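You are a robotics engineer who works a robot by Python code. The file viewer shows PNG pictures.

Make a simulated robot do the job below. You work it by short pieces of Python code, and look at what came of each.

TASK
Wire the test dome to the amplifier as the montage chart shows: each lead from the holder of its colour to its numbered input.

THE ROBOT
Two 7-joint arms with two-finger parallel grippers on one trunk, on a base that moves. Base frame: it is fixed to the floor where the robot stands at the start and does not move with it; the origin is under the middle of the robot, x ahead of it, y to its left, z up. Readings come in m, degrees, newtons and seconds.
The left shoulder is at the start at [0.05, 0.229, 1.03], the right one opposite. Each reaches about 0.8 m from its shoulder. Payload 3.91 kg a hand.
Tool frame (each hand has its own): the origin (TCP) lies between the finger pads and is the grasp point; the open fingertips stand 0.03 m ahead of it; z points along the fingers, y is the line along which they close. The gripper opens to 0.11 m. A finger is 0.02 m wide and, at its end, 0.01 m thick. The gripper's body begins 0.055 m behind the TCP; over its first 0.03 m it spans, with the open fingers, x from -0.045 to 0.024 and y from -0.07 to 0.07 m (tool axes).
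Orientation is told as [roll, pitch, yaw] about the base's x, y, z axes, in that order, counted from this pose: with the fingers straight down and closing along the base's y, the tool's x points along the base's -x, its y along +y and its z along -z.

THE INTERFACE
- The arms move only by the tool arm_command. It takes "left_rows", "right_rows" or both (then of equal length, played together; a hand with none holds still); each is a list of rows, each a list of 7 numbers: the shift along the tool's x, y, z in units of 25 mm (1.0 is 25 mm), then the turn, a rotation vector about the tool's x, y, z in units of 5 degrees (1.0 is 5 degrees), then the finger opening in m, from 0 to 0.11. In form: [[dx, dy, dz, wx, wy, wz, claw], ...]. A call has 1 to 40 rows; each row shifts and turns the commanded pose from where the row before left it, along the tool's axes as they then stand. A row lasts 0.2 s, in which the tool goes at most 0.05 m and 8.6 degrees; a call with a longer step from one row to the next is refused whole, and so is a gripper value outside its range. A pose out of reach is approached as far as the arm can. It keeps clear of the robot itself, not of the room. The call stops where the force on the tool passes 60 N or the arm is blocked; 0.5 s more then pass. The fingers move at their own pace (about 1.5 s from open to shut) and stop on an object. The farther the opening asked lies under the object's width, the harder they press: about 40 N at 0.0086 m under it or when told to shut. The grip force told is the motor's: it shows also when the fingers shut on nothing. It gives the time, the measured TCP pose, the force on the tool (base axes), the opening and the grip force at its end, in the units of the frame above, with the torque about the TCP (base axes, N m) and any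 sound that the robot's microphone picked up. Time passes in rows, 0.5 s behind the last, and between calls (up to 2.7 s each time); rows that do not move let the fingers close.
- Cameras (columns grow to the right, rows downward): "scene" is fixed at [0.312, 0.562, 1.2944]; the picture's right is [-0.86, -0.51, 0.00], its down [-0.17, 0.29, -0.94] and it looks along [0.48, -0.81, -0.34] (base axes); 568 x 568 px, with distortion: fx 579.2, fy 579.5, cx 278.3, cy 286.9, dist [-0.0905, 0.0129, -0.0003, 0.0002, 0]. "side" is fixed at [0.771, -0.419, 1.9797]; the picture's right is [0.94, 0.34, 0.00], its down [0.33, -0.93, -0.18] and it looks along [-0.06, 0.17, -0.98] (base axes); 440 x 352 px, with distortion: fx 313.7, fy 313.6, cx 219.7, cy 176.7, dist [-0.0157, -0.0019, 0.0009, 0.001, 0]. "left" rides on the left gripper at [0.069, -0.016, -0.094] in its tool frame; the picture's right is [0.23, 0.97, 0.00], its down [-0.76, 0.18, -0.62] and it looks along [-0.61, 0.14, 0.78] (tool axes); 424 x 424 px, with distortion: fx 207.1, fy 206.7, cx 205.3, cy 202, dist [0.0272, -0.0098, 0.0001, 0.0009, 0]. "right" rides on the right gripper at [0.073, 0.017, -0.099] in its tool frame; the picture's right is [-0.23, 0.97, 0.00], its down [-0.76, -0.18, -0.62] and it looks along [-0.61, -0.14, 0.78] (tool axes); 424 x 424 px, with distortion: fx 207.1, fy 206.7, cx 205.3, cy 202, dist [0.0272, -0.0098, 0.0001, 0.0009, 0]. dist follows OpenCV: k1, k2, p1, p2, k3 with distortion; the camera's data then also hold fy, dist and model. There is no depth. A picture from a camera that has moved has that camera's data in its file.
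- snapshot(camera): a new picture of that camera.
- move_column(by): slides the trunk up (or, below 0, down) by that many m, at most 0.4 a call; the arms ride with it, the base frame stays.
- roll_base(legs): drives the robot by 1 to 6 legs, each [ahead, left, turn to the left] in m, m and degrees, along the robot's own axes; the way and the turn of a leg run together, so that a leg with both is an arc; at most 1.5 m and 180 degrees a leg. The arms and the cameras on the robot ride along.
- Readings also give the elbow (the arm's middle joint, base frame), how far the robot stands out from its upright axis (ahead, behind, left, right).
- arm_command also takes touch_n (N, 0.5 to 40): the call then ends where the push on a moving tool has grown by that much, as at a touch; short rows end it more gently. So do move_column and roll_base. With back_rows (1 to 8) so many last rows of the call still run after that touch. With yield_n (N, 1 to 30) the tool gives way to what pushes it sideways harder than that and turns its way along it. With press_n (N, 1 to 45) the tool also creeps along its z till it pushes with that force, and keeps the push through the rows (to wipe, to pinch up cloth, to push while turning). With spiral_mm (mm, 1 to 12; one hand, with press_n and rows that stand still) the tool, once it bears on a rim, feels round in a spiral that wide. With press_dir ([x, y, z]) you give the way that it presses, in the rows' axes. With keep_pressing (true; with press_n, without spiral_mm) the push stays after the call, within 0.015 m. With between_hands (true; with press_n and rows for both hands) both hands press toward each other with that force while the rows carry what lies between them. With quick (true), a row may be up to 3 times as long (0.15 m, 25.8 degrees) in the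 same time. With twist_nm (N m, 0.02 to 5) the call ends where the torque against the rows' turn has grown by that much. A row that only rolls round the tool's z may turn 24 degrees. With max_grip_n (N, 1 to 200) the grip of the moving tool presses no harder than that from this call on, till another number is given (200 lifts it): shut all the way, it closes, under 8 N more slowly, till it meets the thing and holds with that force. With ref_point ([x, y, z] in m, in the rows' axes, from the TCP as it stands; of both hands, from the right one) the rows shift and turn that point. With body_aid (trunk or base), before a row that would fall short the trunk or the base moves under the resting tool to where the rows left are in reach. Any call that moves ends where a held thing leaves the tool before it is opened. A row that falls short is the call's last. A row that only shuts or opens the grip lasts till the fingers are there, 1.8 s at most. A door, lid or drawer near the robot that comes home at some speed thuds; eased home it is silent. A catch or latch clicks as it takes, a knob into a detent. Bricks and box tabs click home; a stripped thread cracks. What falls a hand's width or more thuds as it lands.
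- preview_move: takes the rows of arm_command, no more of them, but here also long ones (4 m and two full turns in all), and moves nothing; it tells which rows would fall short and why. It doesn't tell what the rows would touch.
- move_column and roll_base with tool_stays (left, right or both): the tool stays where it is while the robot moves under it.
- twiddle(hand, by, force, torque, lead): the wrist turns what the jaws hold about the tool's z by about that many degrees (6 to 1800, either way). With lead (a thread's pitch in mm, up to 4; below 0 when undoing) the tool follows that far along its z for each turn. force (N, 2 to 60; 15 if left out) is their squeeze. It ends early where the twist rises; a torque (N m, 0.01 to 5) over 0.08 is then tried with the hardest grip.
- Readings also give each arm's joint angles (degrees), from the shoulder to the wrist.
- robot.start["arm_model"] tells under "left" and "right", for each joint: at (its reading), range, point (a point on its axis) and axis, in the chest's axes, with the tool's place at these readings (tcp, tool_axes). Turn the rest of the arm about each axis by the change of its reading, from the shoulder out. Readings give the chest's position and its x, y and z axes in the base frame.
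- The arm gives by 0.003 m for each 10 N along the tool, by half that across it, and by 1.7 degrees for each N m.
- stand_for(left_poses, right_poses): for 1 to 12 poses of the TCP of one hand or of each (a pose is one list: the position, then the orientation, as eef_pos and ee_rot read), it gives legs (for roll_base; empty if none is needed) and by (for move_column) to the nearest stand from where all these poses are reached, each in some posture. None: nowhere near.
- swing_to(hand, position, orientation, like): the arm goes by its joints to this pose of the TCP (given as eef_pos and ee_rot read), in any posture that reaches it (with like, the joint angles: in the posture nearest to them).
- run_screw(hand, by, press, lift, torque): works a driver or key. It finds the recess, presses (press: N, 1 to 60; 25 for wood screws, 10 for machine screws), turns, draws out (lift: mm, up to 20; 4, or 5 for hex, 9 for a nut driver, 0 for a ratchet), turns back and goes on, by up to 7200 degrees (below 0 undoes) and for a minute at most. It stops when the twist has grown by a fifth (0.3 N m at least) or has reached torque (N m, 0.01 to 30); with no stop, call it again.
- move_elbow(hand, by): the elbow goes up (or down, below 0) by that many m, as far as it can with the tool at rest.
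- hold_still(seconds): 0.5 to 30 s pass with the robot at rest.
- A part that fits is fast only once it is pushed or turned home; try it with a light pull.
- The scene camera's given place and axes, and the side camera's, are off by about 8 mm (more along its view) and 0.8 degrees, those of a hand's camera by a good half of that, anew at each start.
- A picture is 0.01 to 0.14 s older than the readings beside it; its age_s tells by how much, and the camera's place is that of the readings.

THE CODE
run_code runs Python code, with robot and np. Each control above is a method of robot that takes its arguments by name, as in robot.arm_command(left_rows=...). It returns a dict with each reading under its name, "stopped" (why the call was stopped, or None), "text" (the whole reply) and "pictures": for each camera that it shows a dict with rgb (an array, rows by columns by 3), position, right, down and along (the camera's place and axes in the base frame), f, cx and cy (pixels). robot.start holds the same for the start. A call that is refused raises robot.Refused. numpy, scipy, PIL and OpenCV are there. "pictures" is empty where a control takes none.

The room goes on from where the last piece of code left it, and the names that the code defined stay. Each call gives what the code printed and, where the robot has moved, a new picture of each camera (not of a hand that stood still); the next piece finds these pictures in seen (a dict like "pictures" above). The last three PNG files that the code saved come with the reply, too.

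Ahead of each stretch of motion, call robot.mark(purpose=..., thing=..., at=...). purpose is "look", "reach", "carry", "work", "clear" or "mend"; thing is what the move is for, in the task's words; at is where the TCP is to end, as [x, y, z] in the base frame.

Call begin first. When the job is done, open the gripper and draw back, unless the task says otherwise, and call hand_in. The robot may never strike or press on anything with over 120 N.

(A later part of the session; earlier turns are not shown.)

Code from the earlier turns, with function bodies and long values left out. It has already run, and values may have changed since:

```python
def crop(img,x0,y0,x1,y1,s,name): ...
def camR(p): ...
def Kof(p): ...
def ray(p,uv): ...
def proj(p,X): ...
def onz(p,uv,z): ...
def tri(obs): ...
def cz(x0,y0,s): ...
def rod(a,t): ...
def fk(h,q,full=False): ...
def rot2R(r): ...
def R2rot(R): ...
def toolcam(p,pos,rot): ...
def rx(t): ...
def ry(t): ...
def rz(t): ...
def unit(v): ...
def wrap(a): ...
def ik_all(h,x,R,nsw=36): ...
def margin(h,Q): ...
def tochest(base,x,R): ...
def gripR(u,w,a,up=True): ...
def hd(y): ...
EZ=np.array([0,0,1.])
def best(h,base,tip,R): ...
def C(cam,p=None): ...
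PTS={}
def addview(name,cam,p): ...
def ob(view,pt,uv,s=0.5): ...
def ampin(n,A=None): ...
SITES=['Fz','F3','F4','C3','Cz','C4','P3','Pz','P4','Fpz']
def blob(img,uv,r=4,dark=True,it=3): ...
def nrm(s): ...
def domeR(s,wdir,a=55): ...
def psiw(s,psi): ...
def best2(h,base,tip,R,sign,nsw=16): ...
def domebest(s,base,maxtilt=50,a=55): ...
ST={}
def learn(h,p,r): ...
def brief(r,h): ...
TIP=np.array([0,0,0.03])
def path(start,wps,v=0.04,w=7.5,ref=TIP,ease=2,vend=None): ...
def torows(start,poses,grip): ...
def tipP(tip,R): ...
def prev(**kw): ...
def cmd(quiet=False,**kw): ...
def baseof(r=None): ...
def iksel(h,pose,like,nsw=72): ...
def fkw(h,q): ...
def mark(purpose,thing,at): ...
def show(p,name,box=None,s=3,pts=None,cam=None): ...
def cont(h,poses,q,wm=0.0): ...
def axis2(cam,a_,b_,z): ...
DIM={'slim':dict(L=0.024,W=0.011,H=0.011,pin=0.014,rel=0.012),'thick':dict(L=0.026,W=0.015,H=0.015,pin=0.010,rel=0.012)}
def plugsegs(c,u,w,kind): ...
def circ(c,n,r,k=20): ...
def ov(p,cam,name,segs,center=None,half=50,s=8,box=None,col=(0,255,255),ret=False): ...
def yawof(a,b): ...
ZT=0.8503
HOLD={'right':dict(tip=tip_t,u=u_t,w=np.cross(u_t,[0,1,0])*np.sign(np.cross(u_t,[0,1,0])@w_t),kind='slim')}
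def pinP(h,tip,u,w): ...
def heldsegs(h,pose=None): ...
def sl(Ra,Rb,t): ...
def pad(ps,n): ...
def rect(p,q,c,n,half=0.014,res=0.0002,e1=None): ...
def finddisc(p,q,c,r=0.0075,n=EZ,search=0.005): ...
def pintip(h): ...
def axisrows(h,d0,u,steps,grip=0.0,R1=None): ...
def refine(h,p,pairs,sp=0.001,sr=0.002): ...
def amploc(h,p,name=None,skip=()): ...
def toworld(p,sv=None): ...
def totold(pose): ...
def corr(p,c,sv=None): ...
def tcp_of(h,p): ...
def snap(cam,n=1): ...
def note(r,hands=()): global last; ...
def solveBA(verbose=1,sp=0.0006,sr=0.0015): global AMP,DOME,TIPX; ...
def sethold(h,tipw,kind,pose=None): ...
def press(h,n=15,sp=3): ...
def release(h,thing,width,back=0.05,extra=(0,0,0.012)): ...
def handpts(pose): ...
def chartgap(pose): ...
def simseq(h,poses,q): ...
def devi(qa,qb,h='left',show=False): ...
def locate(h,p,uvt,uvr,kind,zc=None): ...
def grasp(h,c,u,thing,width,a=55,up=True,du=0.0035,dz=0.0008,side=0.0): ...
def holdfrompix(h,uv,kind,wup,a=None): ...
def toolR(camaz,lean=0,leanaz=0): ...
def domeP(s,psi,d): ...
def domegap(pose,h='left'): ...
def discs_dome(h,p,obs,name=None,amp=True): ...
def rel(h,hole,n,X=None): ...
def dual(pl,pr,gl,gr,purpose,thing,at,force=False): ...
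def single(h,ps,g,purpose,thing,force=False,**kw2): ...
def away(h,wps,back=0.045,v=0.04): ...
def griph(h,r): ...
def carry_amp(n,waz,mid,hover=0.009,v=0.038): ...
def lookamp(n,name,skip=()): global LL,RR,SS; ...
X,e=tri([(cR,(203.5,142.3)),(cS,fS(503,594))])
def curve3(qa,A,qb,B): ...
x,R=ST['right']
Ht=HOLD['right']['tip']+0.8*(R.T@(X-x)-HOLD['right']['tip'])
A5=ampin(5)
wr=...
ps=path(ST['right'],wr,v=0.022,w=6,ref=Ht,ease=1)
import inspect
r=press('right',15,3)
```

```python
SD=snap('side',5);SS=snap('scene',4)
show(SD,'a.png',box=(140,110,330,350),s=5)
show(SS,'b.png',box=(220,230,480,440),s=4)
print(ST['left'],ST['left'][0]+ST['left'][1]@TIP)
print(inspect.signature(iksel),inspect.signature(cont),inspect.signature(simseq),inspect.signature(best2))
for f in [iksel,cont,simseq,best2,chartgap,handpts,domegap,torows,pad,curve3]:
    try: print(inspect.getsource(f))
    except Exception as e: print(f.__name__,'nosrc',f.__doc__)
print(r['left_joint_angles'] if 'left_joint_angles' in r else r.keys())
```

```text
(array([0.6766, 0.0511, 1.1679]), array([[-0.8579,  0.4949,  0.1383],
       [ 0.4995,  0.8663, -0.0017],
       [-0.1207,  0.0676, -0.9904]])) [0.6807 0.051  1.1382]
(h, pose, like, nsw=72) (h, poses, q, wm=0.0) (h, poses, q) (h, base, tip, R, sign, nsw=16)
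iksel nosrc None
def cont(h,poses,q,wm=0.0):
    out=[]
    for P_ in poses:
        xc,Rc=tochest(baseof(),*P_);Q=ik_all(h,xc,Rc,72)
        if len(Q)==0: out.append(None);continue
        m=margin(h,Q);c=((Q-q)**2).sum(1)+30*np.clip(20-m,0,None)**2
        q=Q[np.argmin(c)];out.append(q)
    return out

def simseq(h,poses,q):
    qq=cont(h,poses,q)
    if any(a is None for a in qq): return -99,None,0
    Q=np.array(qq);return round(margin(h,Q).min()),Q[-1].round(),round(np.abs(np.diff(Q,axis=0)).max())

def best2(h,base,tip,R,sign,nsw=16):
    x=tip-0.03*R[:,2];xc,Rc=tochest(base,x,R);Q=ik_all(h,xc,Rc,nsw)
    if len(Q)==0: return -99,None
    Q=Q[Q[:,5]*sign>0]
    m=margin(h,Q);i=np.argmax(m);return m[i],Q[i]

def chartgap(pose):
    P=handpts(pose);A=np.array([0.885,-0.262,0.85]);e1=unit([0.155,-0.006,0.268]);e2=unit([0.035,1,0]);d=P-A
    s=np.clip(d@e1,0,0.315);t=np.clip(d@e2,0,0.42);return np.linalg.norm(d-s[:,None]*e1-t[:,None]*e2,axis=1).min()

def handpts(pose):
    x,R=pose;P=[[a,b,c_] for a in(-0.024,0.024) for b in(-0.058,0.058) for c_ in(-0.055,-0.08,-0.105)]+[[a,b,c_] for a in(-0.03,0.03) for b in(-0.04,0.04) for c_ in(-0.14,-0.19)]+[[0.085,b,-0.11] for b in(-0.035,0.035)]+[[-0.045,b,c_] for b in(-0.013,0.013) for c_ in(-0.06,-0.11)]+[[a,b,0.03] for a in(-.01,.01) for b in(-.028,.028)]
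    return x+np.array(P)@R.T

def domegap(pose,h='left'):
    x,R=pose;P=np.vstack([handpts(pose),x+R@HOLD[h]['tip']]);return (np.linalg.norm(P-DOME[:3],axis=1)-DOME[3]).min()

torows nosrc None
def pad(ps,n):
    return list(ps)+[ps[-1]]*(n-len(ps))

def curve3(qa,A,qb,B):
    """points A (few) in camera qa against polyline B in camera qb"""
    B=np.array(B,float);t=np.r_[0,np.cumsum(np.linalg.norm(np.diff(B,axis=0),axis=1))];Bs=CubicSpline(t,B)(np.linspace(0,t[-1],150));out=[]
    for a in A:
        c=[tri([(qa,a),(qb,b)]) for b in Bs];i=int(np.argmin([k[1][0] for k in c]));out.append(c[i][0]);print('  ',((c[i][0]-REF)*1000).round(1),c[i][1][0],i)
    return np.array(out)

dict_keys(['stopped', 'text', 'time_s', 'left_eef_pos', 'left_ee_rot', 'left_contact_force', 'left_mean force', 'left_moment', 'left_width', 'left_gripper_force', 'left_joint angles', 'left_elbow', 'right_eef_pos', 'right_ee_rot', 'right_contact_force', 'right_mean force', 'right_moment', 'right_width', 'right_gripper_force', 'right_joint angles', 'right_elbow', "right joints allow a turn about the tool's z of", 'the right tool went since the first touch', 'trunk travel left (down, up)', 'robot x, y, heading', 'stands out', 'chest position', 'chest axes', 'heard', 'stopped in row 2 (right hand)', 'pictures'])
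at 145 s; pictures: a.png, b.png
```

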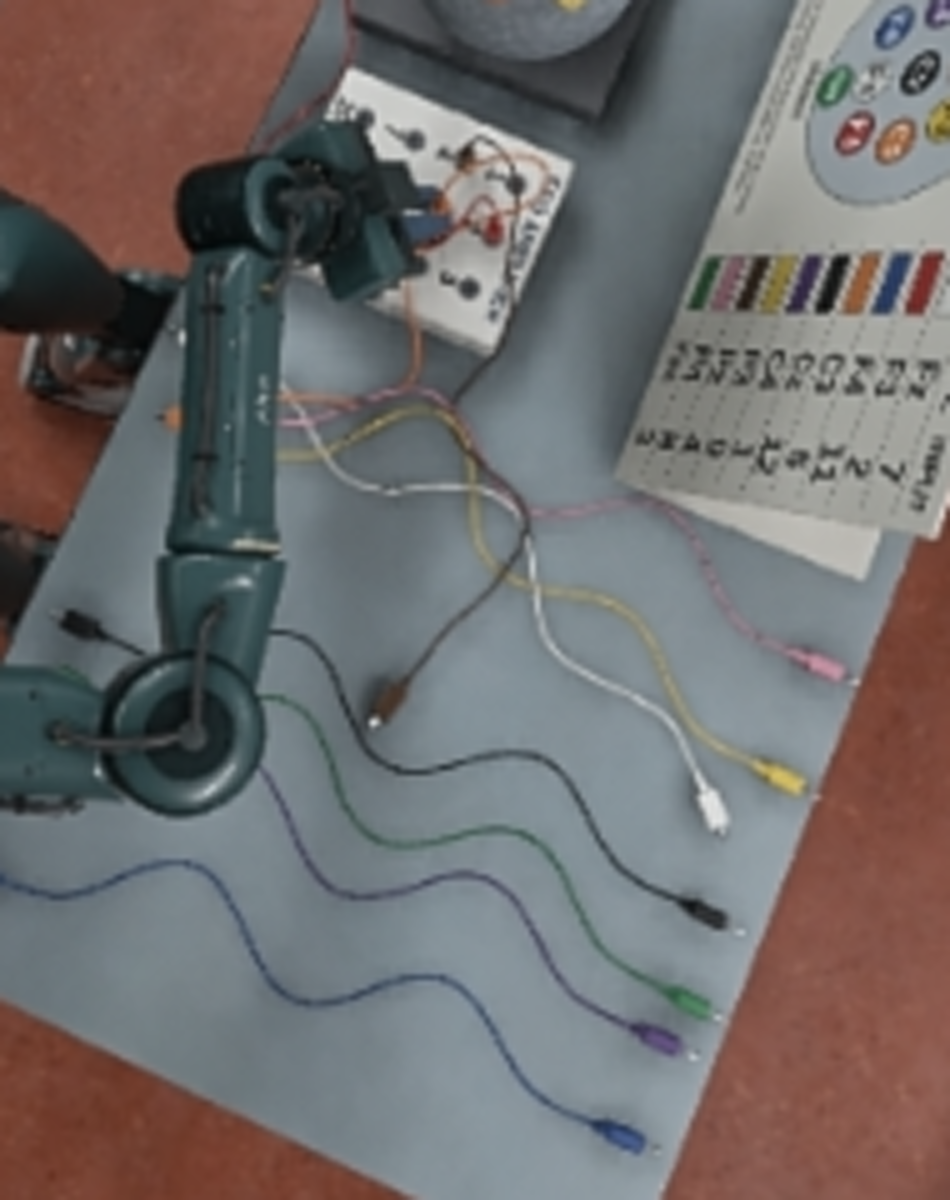

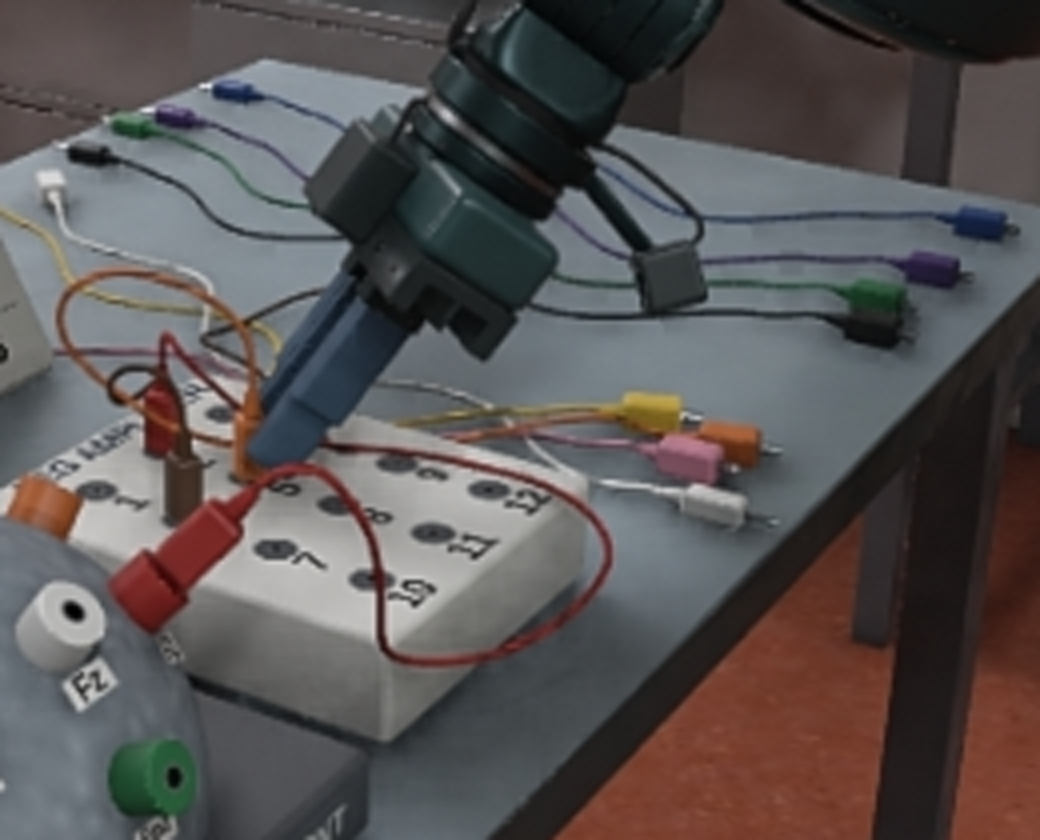

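```python
c0=np.array([0.5795,-0.329,ZT+0.007]);u0=hd(160)
Rb=gripR(u0,EZ,55);Ra=ST['left'][1]
Rr=gripR(hd(0),EZ,55);Rr0=ST['right'][1]
pr=away('right',[tipP([0.70,-0.26,1.02],sl(Rr0,Rr,0.2)),tipP([0.85,-0.47,1.02],sl(Rr0,Rr,0.7)),tipP([0.99,-0.62,0.98],Rr)],v=0.042)
wl=[tipP([0.665,-0.16,1.09],sl(Ra,Rb,0.5)),tipP([0.625,-0.315,0.97],sl(Ra,Rb,0.95)),tipP(c0-0.01*u0+[0,0,0.034],Rb)]
pl=[ST['left']]*9+path(ST['left'],wl,v=0.04)
print(len(pl),len(pr))
print(simseq('left',pl[9::2],np.array(r['left_joint angles'])),simseq('right',pr[::2],np.array(r['right_joint angles'])))
n=max(len(pl),len(pr));print([round(np.linalg.norm(handpts(a)[:,None]-handpts(b)[None],axis=2).min(),2) for a,b in zip(pad(pl,n),pad(pr,n))])
```

```text
25 23
(14, array([  94.,   -6., -126.,   76.,  144.,  -96.,   41.]), 16) (16, array([  96.,   55., -111.,  100.,   33.,  -47., -100.]), 20)
[np.float64(0.2), np.float64(0.2), np.float64(0.2), np.float64(0.2), np.float64(0.22), np.float64(0.23), np.float64(0.25), np.float64(0.27), np.float64(0.29), np.float64(0.29), np.float64(0.28), np.float64(0.26), np.float64(0.23), np.float64(0.2), np.float64(0.18), np.float64(0.16), np.float64(0.14), np.float64(0.14), np.float64(0.13), np.float64(0.13), np.float64(0.14), np.float64(0.15), np.float64(0.16), np.float64(0.16), np.float64(0.17)]
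at 145 s; pictures: none, as the robot has not moved
```

```python
pl=[ST['left']]*11+path(ST['left'],wl,v=0.04)
r=dual(pl,pr,0.028,0.024,'reach','orange lead: thick electrode',pl[-1][0])
LL=snap('left',5)
fL=ov(LL,'left','a.png',plugsegs(c0,u0,EZ,'thick'),box=(110,60,310,260),s=5)
SS=snap('scene',4);show(SS,'b.png',box=(220,250,480,440),s=4)
```

```text
rows 27 23 hand gap 0.156 chart 0.175
preview: every row is in reach
left t 150.8 stop None tcp [ 0.6129 -0.3406  0.9085] rot [  0.5  55.  -19.6] F [-0.9, -0.6, -1.0] M [0.0, 0.01, 0.05] w 0.0285 g 0.0 q [87.5, -1.9, -117.6, 77.1, 135.9, -99.5, 46.9]
    ["left joints allow a turn about the tool's z of: [230.0, -140.0]", "right joints allow a turn about the tool's z of: [360.0, -100.0]"]
right t 150.8 stop None tcp [ 0.966  -0.6199  0.996 ] rot [ -0.7  54.9 179.4] F [0.6, -0.3, -0.2] M [-0.01, 0.01, -0.02] w 0.0236 g 0.0 q [106.2, 51.4, -125.6, 99.5, 33.3, -42.8, -91.1]
    ["left joints allow a turn about the tool's z of: [230.0, -140.0]", "right joints allow a turn about the tool's z of: [360.0, -100.0]"]
a.png box (110, 60, 310, 260) s 5
at 151 s; pictures: scene, right, left, side, a.png, b.png
```

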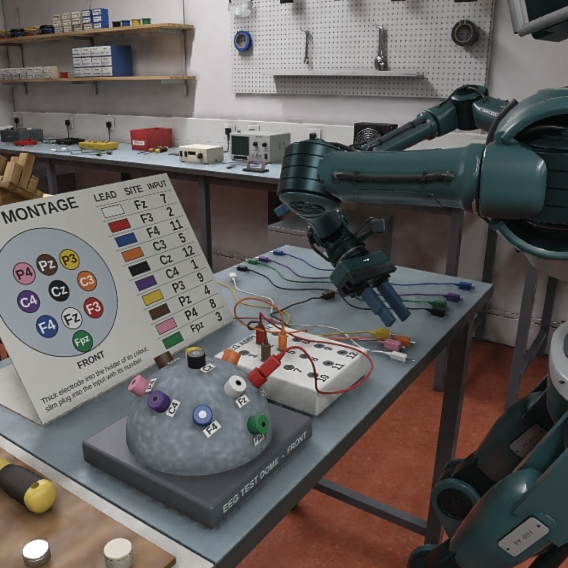

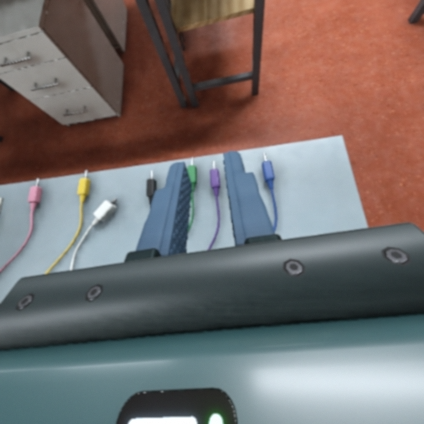

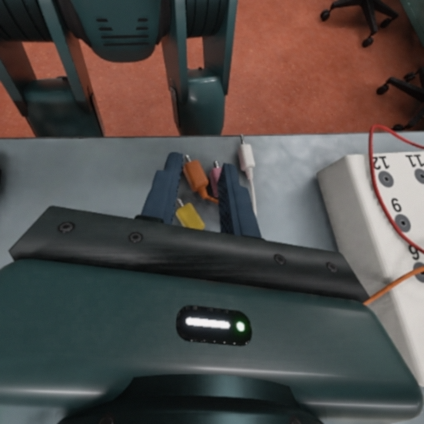

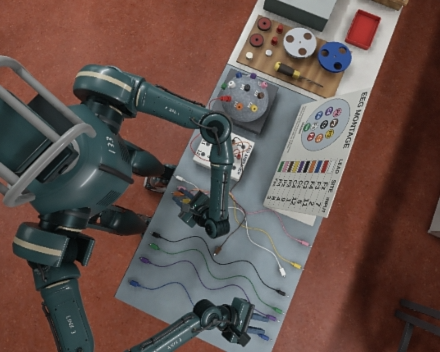

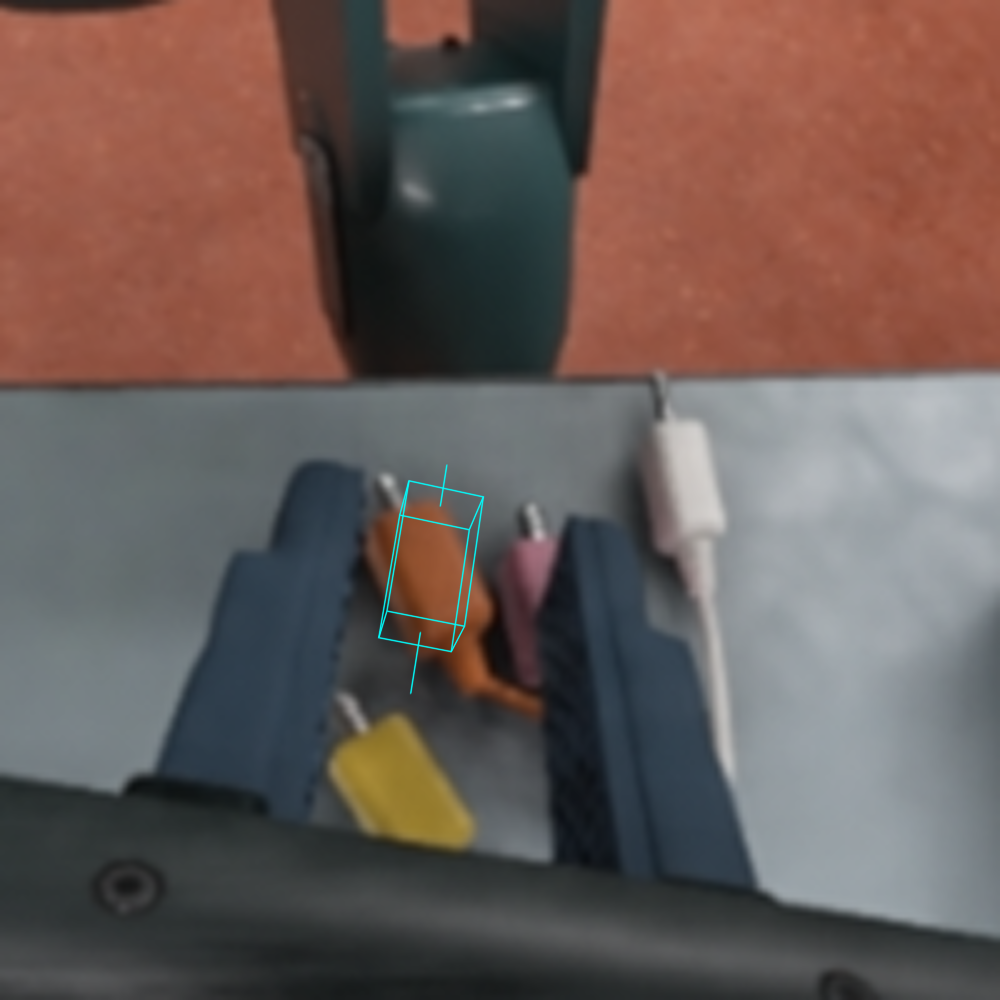

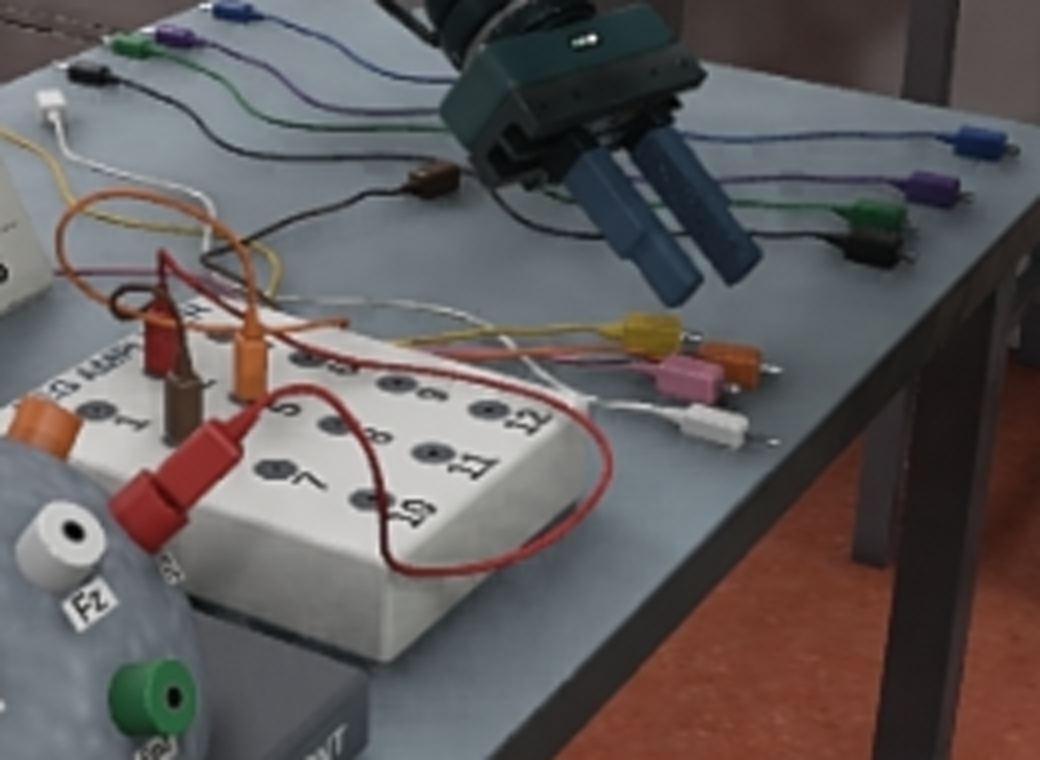

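```python
print(DIM)
LL=snap('left',8)
c,u=locate('left',LL,fL(382,477),fL(473,692),'thick')
q=C('left',LL)
pt=onz(q,fL(527,506),ZT+0.007);print('pink tip',pt)
up_=hd(185);cp=pt-up_*(DIM['thick']['pin']+DIM['thick']['L']/2)
cy_,uy=None,hd(205);yt=onz(q,fL(340,695),ZT+0.007);cy_=yt-uy*(DIM['thick']['pin']+DIM['thick']['L']/2)
fL=ov(LL,'left','a.png',plugsegs(c,u,EZ,'thick')+plugsegs(cp,up_,EZ,'thick')+plugsegs(cy_,uy,EZ,'thick'),box=(160,130,260,240),s=10)
show(LL,'b.png',box=(160,130,260,240),s=10)
SS=snap('scene',8)
ov(SS,'scene','c.png',plugsegs(c,u,EZ,'thick')+plugsegs(cp,up_,EZ,'thick')+plugsegs(cy_,uy,EZ,'thick'),box=(320,310,430,370),s=10)
```

```text
{'slim': {'L': 0.024, 'W': 0.011, 'H': 0.011, 'pin': 0.0135, 'rel': 0.012}, 'thick': {'L': 0.026, 'W': 0.014, 'H': 0.014, 'pin': 0.009, 'rel': 0.012}}
centre [ 0.5809 -0.3305  0.8573] yaw -169.5 length 45.3 of 47.0
pink tip [ 0.5694 -0.3075  0.8573]
a.png box (160, 130, 260, 240) s 10
c.png box (320, 310, 430, 370) s 10
at 151 s; pictures: a.png, b.png, c.png
```

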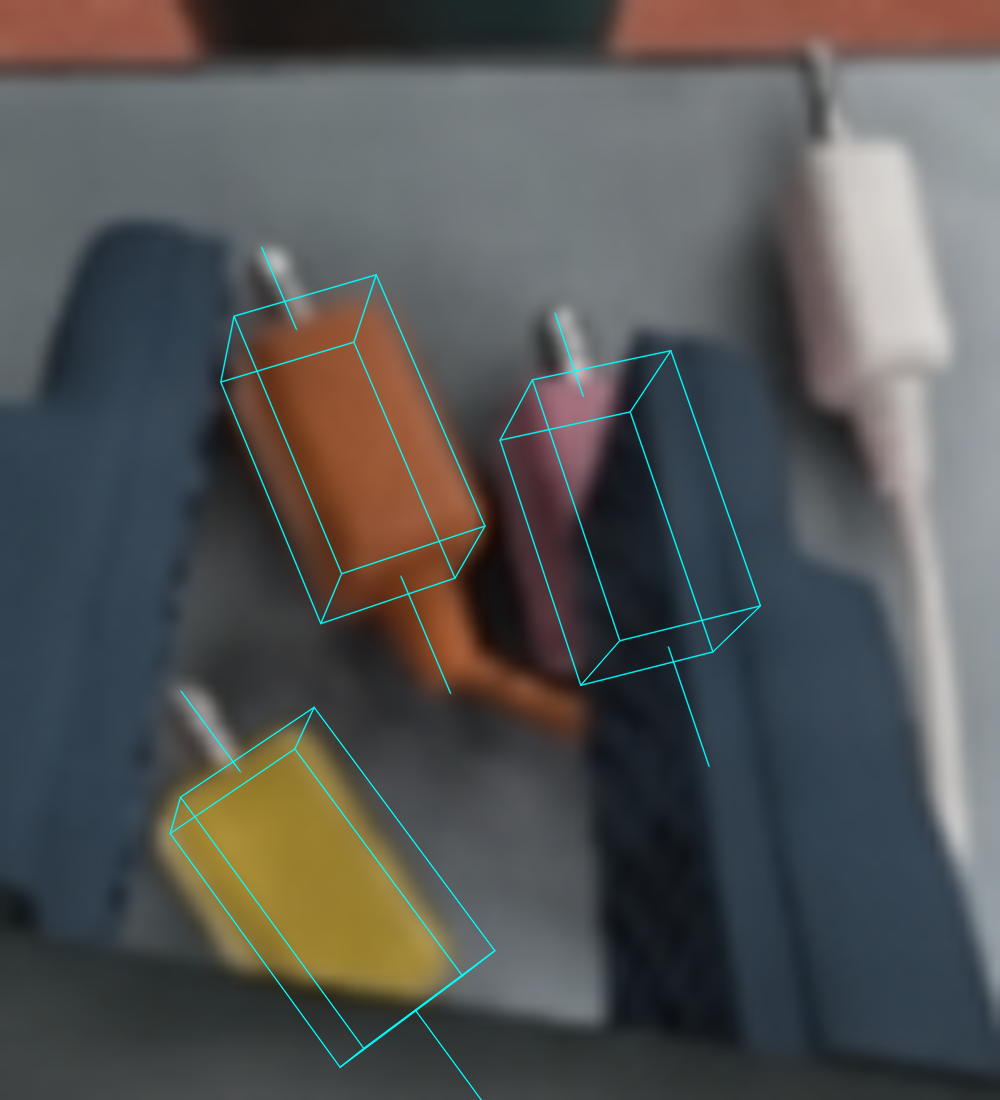

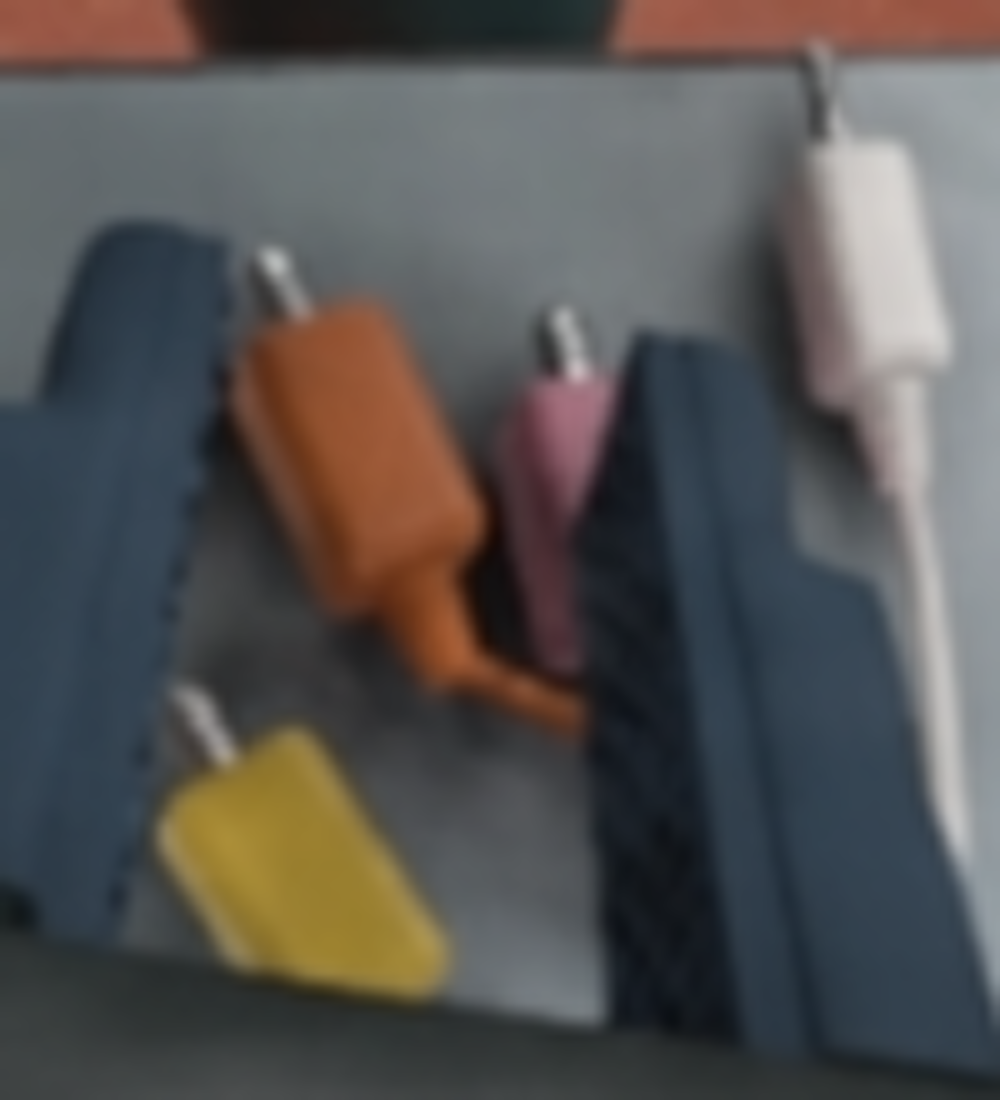

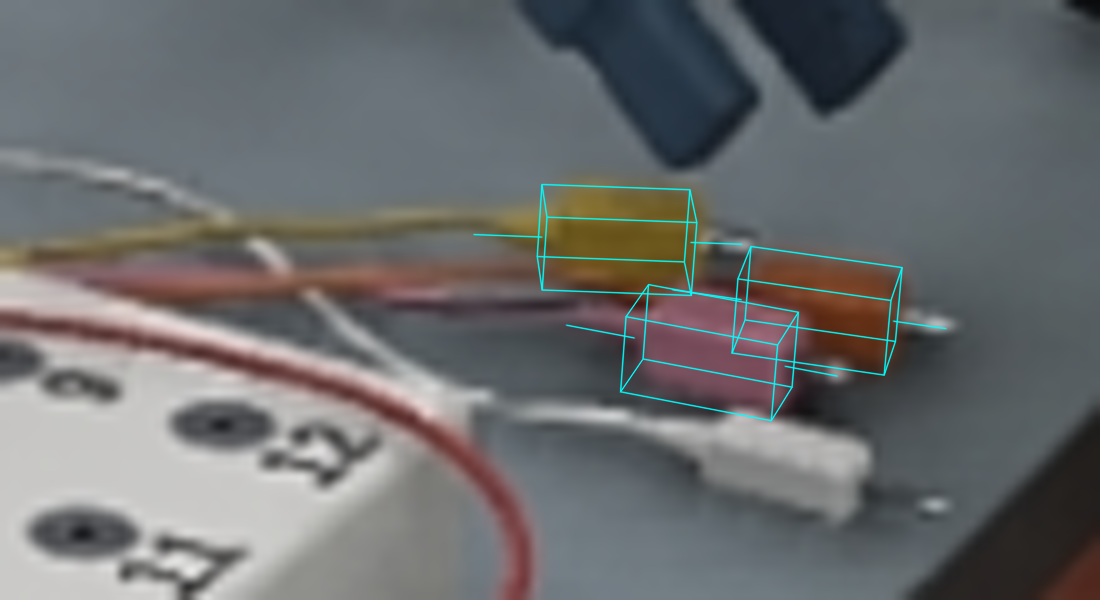

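```python
u=hd(191);s_=np.cross(EZ,u);R=gripR(u,EZ,55)
T=c+0.0035*u+0.002*s_;T[2]=ZT+0.0082+0.0012
Ra=ST['left'][1]
ps=path(ST['left'],[tipP(T+0.020*u+[0,0,0.016],R)],v=0.014,ease=1)+[tipP(T+0.021*u+[0,0,0.008],R),tipP(T+0.020*u+[0,0,0.002],R),tipP(T+0.016*u+[0,0,0.0006],R),tipP(T+0.010*u+[0,0,0.0004],R),tipP(T+0.004*u+[0,0,0.0002],R),tipP(T,R)]
r=single('left',ps,0.024,'reach','orange lead: thick electrode',touch_n=8)
x,R_=ST['left'];print('tip-T',((x+R_@TIP-T)*1000).round(1))
LL=snap('left',6)
fL=ov(LL,'left','a.png',plugsegs(c,u,EZ,'thick')+plugsegs(cp,up_,EZ,'thick'),box=(150,110,270,240),s=8)
SS=snap('scene',6)
ov(SS,'scene','c.png',plugsegs(c,u,EZ,'thick')+plugsegs(cp,up_,EZ,'thick'),box=(320,310,430,370),s=10)
```

```text
rows 12 chart 0.161
preview: every row is in reach
left t 154.5 stop stopped in row 12 (left hand): the force on the tool changed by as much as was asked; the commanded pose now lies on the row's line, as far along as the tool got tcp [ 0.5979 -0.3297  0.8802] rot [-0.3 55.6 10.7] F [-0.1, -1.5, 3.1] M [0.04, 0.02, 0.04] w 0.0237 g 0.0 q [82.9, 14.2, -117.2, 87.3, 140.0, -79.5, 61.7]
    ["left joints allow a turn about the tool's z of: [250.0, -120.0]", "stopped in row 12 (left hand): the force on the tool changed by as much as was asked; the commanded pose now lies on the row's line, as far along as the tool got"]
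tip-T [-4.2 -1.3  3.5]
a.png box (150, 110, 270, 240) s 8
c.png box (320, 310, 430, 370) s 10
at 155 s; pictures: scene, left, side, a.png, c.png
```

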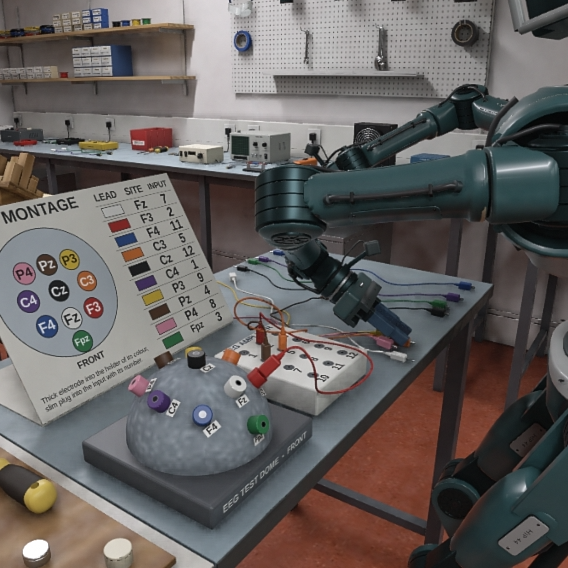

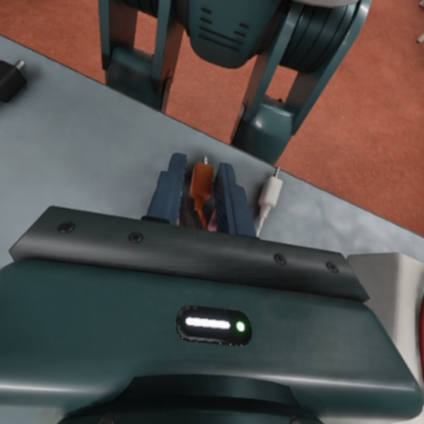

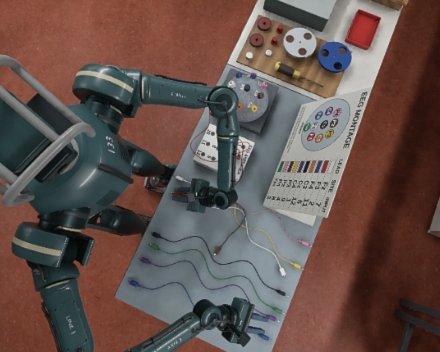

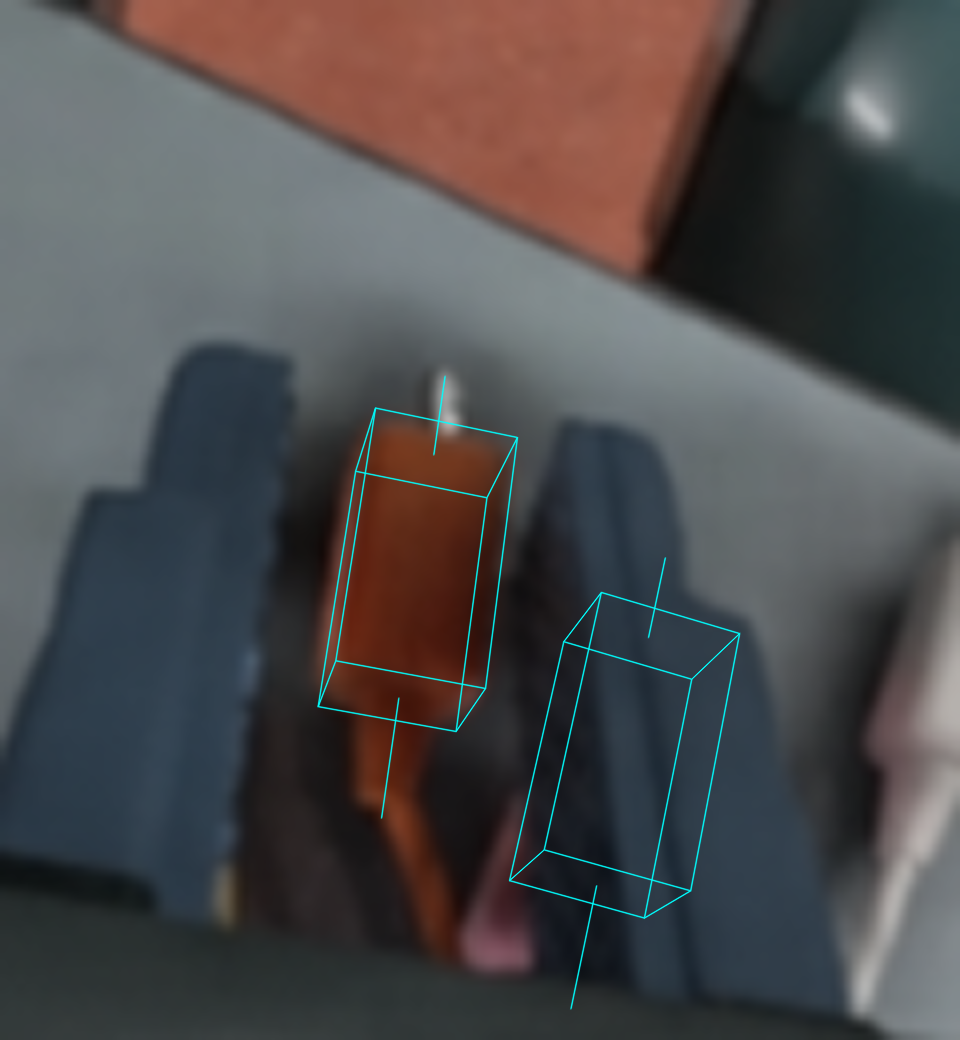

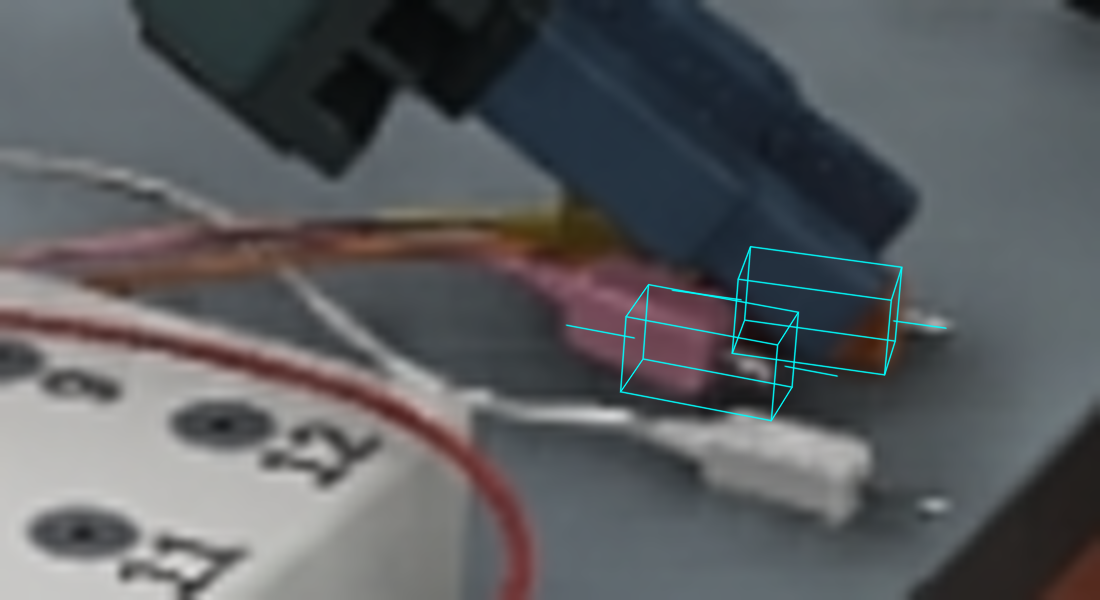

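```python
mark('reach','orange lead: thick electrode',ST['left'][0])
r=cmd(left_rows=[[0,0,0,0,0,0,0.0]]*2)
hh=griph('left',r);print(hh)
LL=snap('left',6)
fL=ov(LL,'left','a.png',plugsegs(c,u,EZ,'thick'),box=(165,135,245,225),s=11)
SS=snap('scene',6)
ov(SS,'scene','c.png',plugsegs(c,u,EZ,'thick'),box=(320,310,430,370),s=10)
```

```text
left t 155.3 stop None tcp [ 0.5986 -0.3285  0.8794] rot [-0.  55.1 10.8] F [0.6, 0.4, 0.7] M [0.03, -0.02, 0.0] w 0.0139 g 40.0 q [83.1, 14.1, -117.3, 87.6, 139.7, -79.1, 62.0]
    ["left joints allow a turn about the tool's z of: [250.0, -120.0]"]
tip heights 12.0 12.5
0.012169930560838815
a.png box (165, 135, 245, 225) s 11
c.png box (320, 310, 430, 370) s 10
at 155 s; pictures: scene, left, side, a.png, c.png
```

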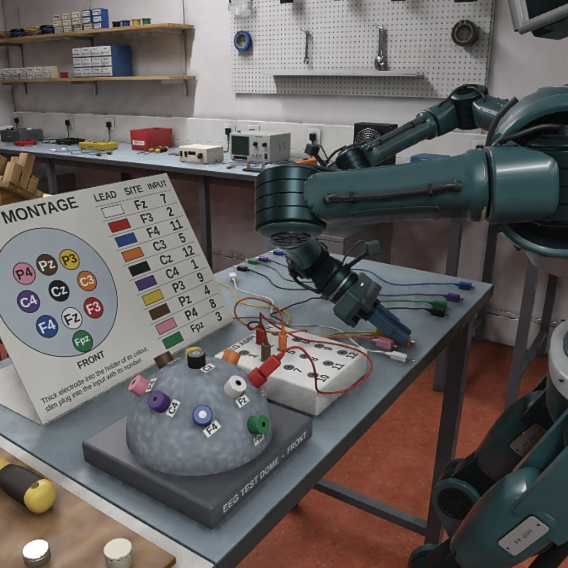

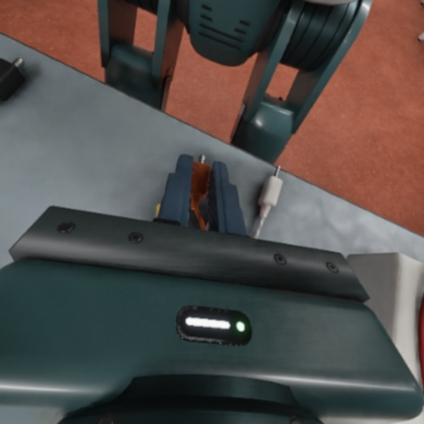

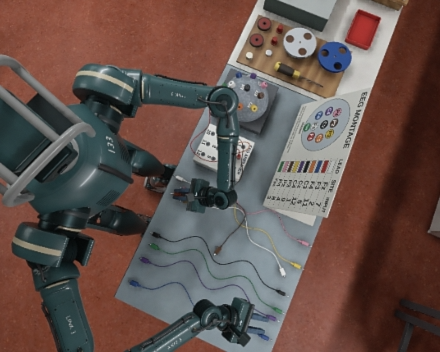

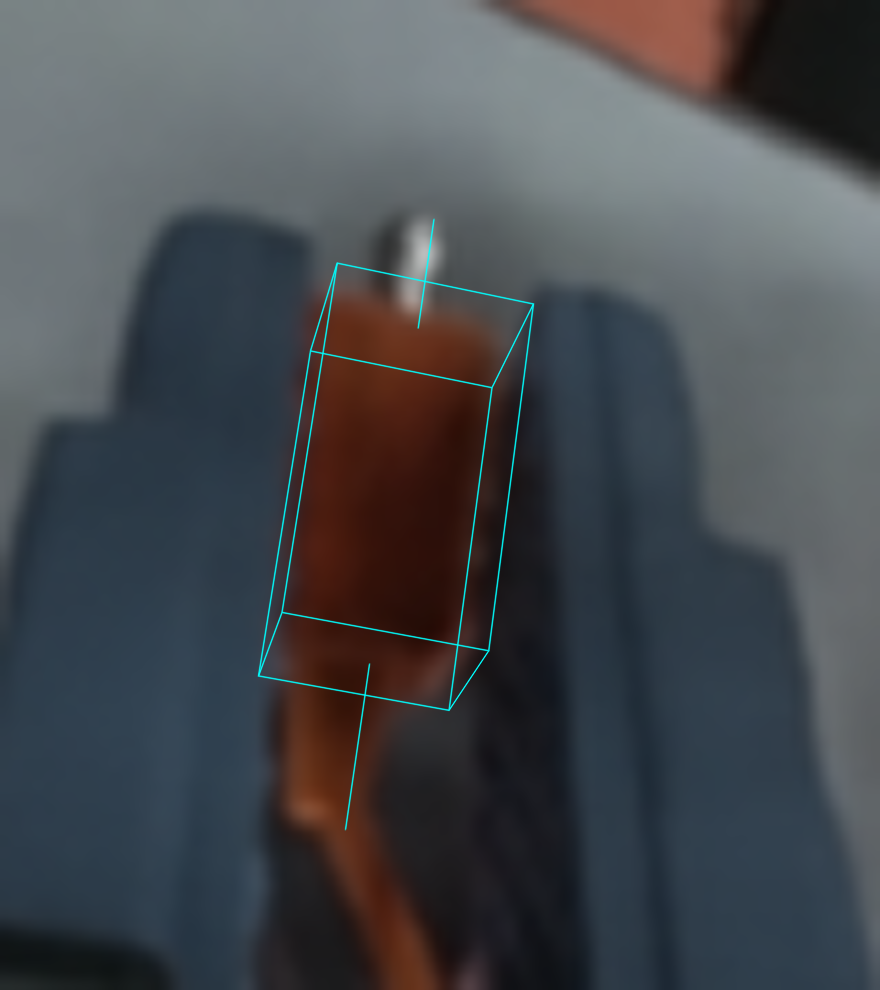

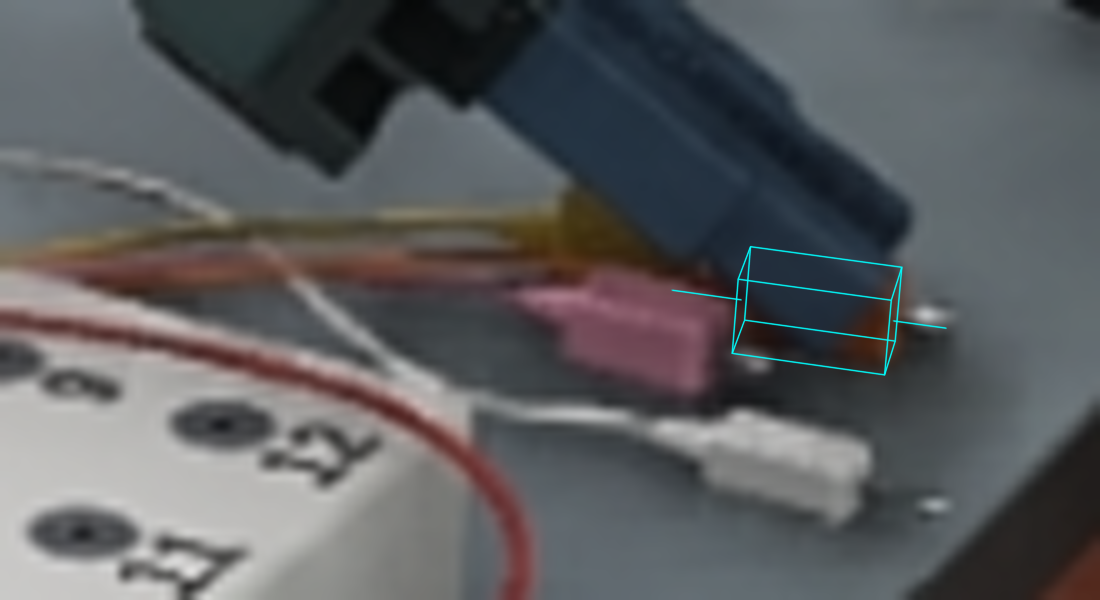

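```python
holdfrompix('left',fL(416,214),'thick',-0.0042)
print({s:(PTS[s].round(4),nrm(s).round(2)) for s in SITES})
def carry_dome(site,psi,mid,hover=0.009,v=0.038,lift=[0.004,0.003,0.04]):
    Pe=domeP(site,psi,hover);x,Ra=ST['left'];T0=x+Ra@TIP;Rb=Pe[1]
    w=([tipP(T0+lift,Ra)] if lift is not None else [])+[tipP(p,sl(Ra,Rb,t)) for p,t in mid]+[domeP(site,psi,0.05),Pe]
    return path(ST['left'],w,v=v,w=7.5)
ql=np.array(r['left_joint angles'])
for psi in (-60,-30,0,30):
    ps=carry_dome('C3',psi,[([0.61,-0.27,0.99],0.25),([0.66,-0.14,1.05],0.7)])
    R=ps[-1][1];print(psi,len(ps),simseq('left',ps[::2]+[ps[-1]],ql),'z',R[:,2].round(2),'x',R[:,0].round(2),'chart',round(min(chartgap(p) for p in ps),3))
```

```text
hold tip [ 5.  -0.1 44.5] along 14.8 up -4.2 u [ 0.5716 -0.      0.8205]
{'Fz': (array([0.6317, 0.0895, 0.9667]), array([-0.59,  0.03,  0.81])), 'F3': (array([0.6348, 0.0357, 0.9524]), array([-0.55, -0.49,  0.67])), 'F4': (array([0.6411, 0.143 , 0.9524]), array([-0.49,  0.55,  0.67])), 'C3': (array([0.6874, 0.0178, 0.9596]), array([-0.04, -0.67,  0.74])), 'Cz': (array([0.6918, 0.0857, 0.9859]), array([ 0.  , -0.01,  1.  ])), 'C4': (array([0.6953, 0.1546, 0.9601]), array([0.04, 0.67, 0.74])), 'P3': (array([0.7395, 0.0319, 0.9558]), array([ 0.47, -0.53,  0.7 ])), 'Pz': (array([0.7484, 0.0823, 0.9687]), array([ 0.56, -0.04,  0.83])), 'P4': (array([0.7457, 0.1343, 0.9561]), array([0.53, 0.47, 0.71])), 'Fpz': (array([0.5984, 0.0915, 0.9252]), array([-0.91,  0.05,  0.41]))}
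-60 24 (7, array([ 116.,   41., -133.,   94.,  109., -102., -106.]), 22) z [-0.47  0.37 -0.8 ] x [ 0.75  0.64 -0.15] chart 0.153
-30 21 (15, array([ 117.,   56., -124.,  104.,  102.,  -96.,  -80.]), 22) z [-0.27  0.2  -0.94] x [0.46 0.88 0.05] chart 0.17
0 20 (18, array([ 118.,   70., -119.,  117.,   91.,  -88.,  -53.]), 18) z [ 0.01  0.13 -0.99] x [0.06 0.99 0.13] chart 0.169
30 18 (12, array([ 116.,   81., -116.,  132.,   73.,  -82.,  -23.]), 18) z [ 0.3   0.17 -0.94] x [-0.35  0.93  0.05] chart 0.17
at 155 s; pictures: none, as the robot has not moved
```

```python
x,Ra=ST['left'];T0=x+Ra@TIP;Rb=domeP('C3',0,0.009)[1]
ps=path(ST['left'],[tipP(T0+[0.003,0.0,0.035],Ra),tipP([0.60,-0.295,0.965],sl(Ra,Rb,0.18))],v=0.03,w=7.5)
r=single('left',ps,0.0,'carry','orange lead: thick electrode to holder C3')
SS=snap('scene',6);show(SS,'b.png',box=(220,250,450,420),s=5)
SD=snap('side',5);show(SD,'a.png',box=(160,110,300,260),s=6)
```

```text
rows 6 chart 0.169
preview: every row is in reach
left t 157.0 stop None tcp [ 0.6217 -0.2964  0.982 ] rot [ -9.9  47.6 -14.5] F [0.4, -0.1, -0.3] M [0.02, -0.01, 0.02] w 0.0139 g 40.2 q [95.6, 18.1, -110.2, 94.8, 138.4, -92.3, 53.3]
    ["left joints allow a turn about the tool's z of: [240.0, -140.0]"]
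at 157 s; pictures: scene, left, side, b.png, a.png
```

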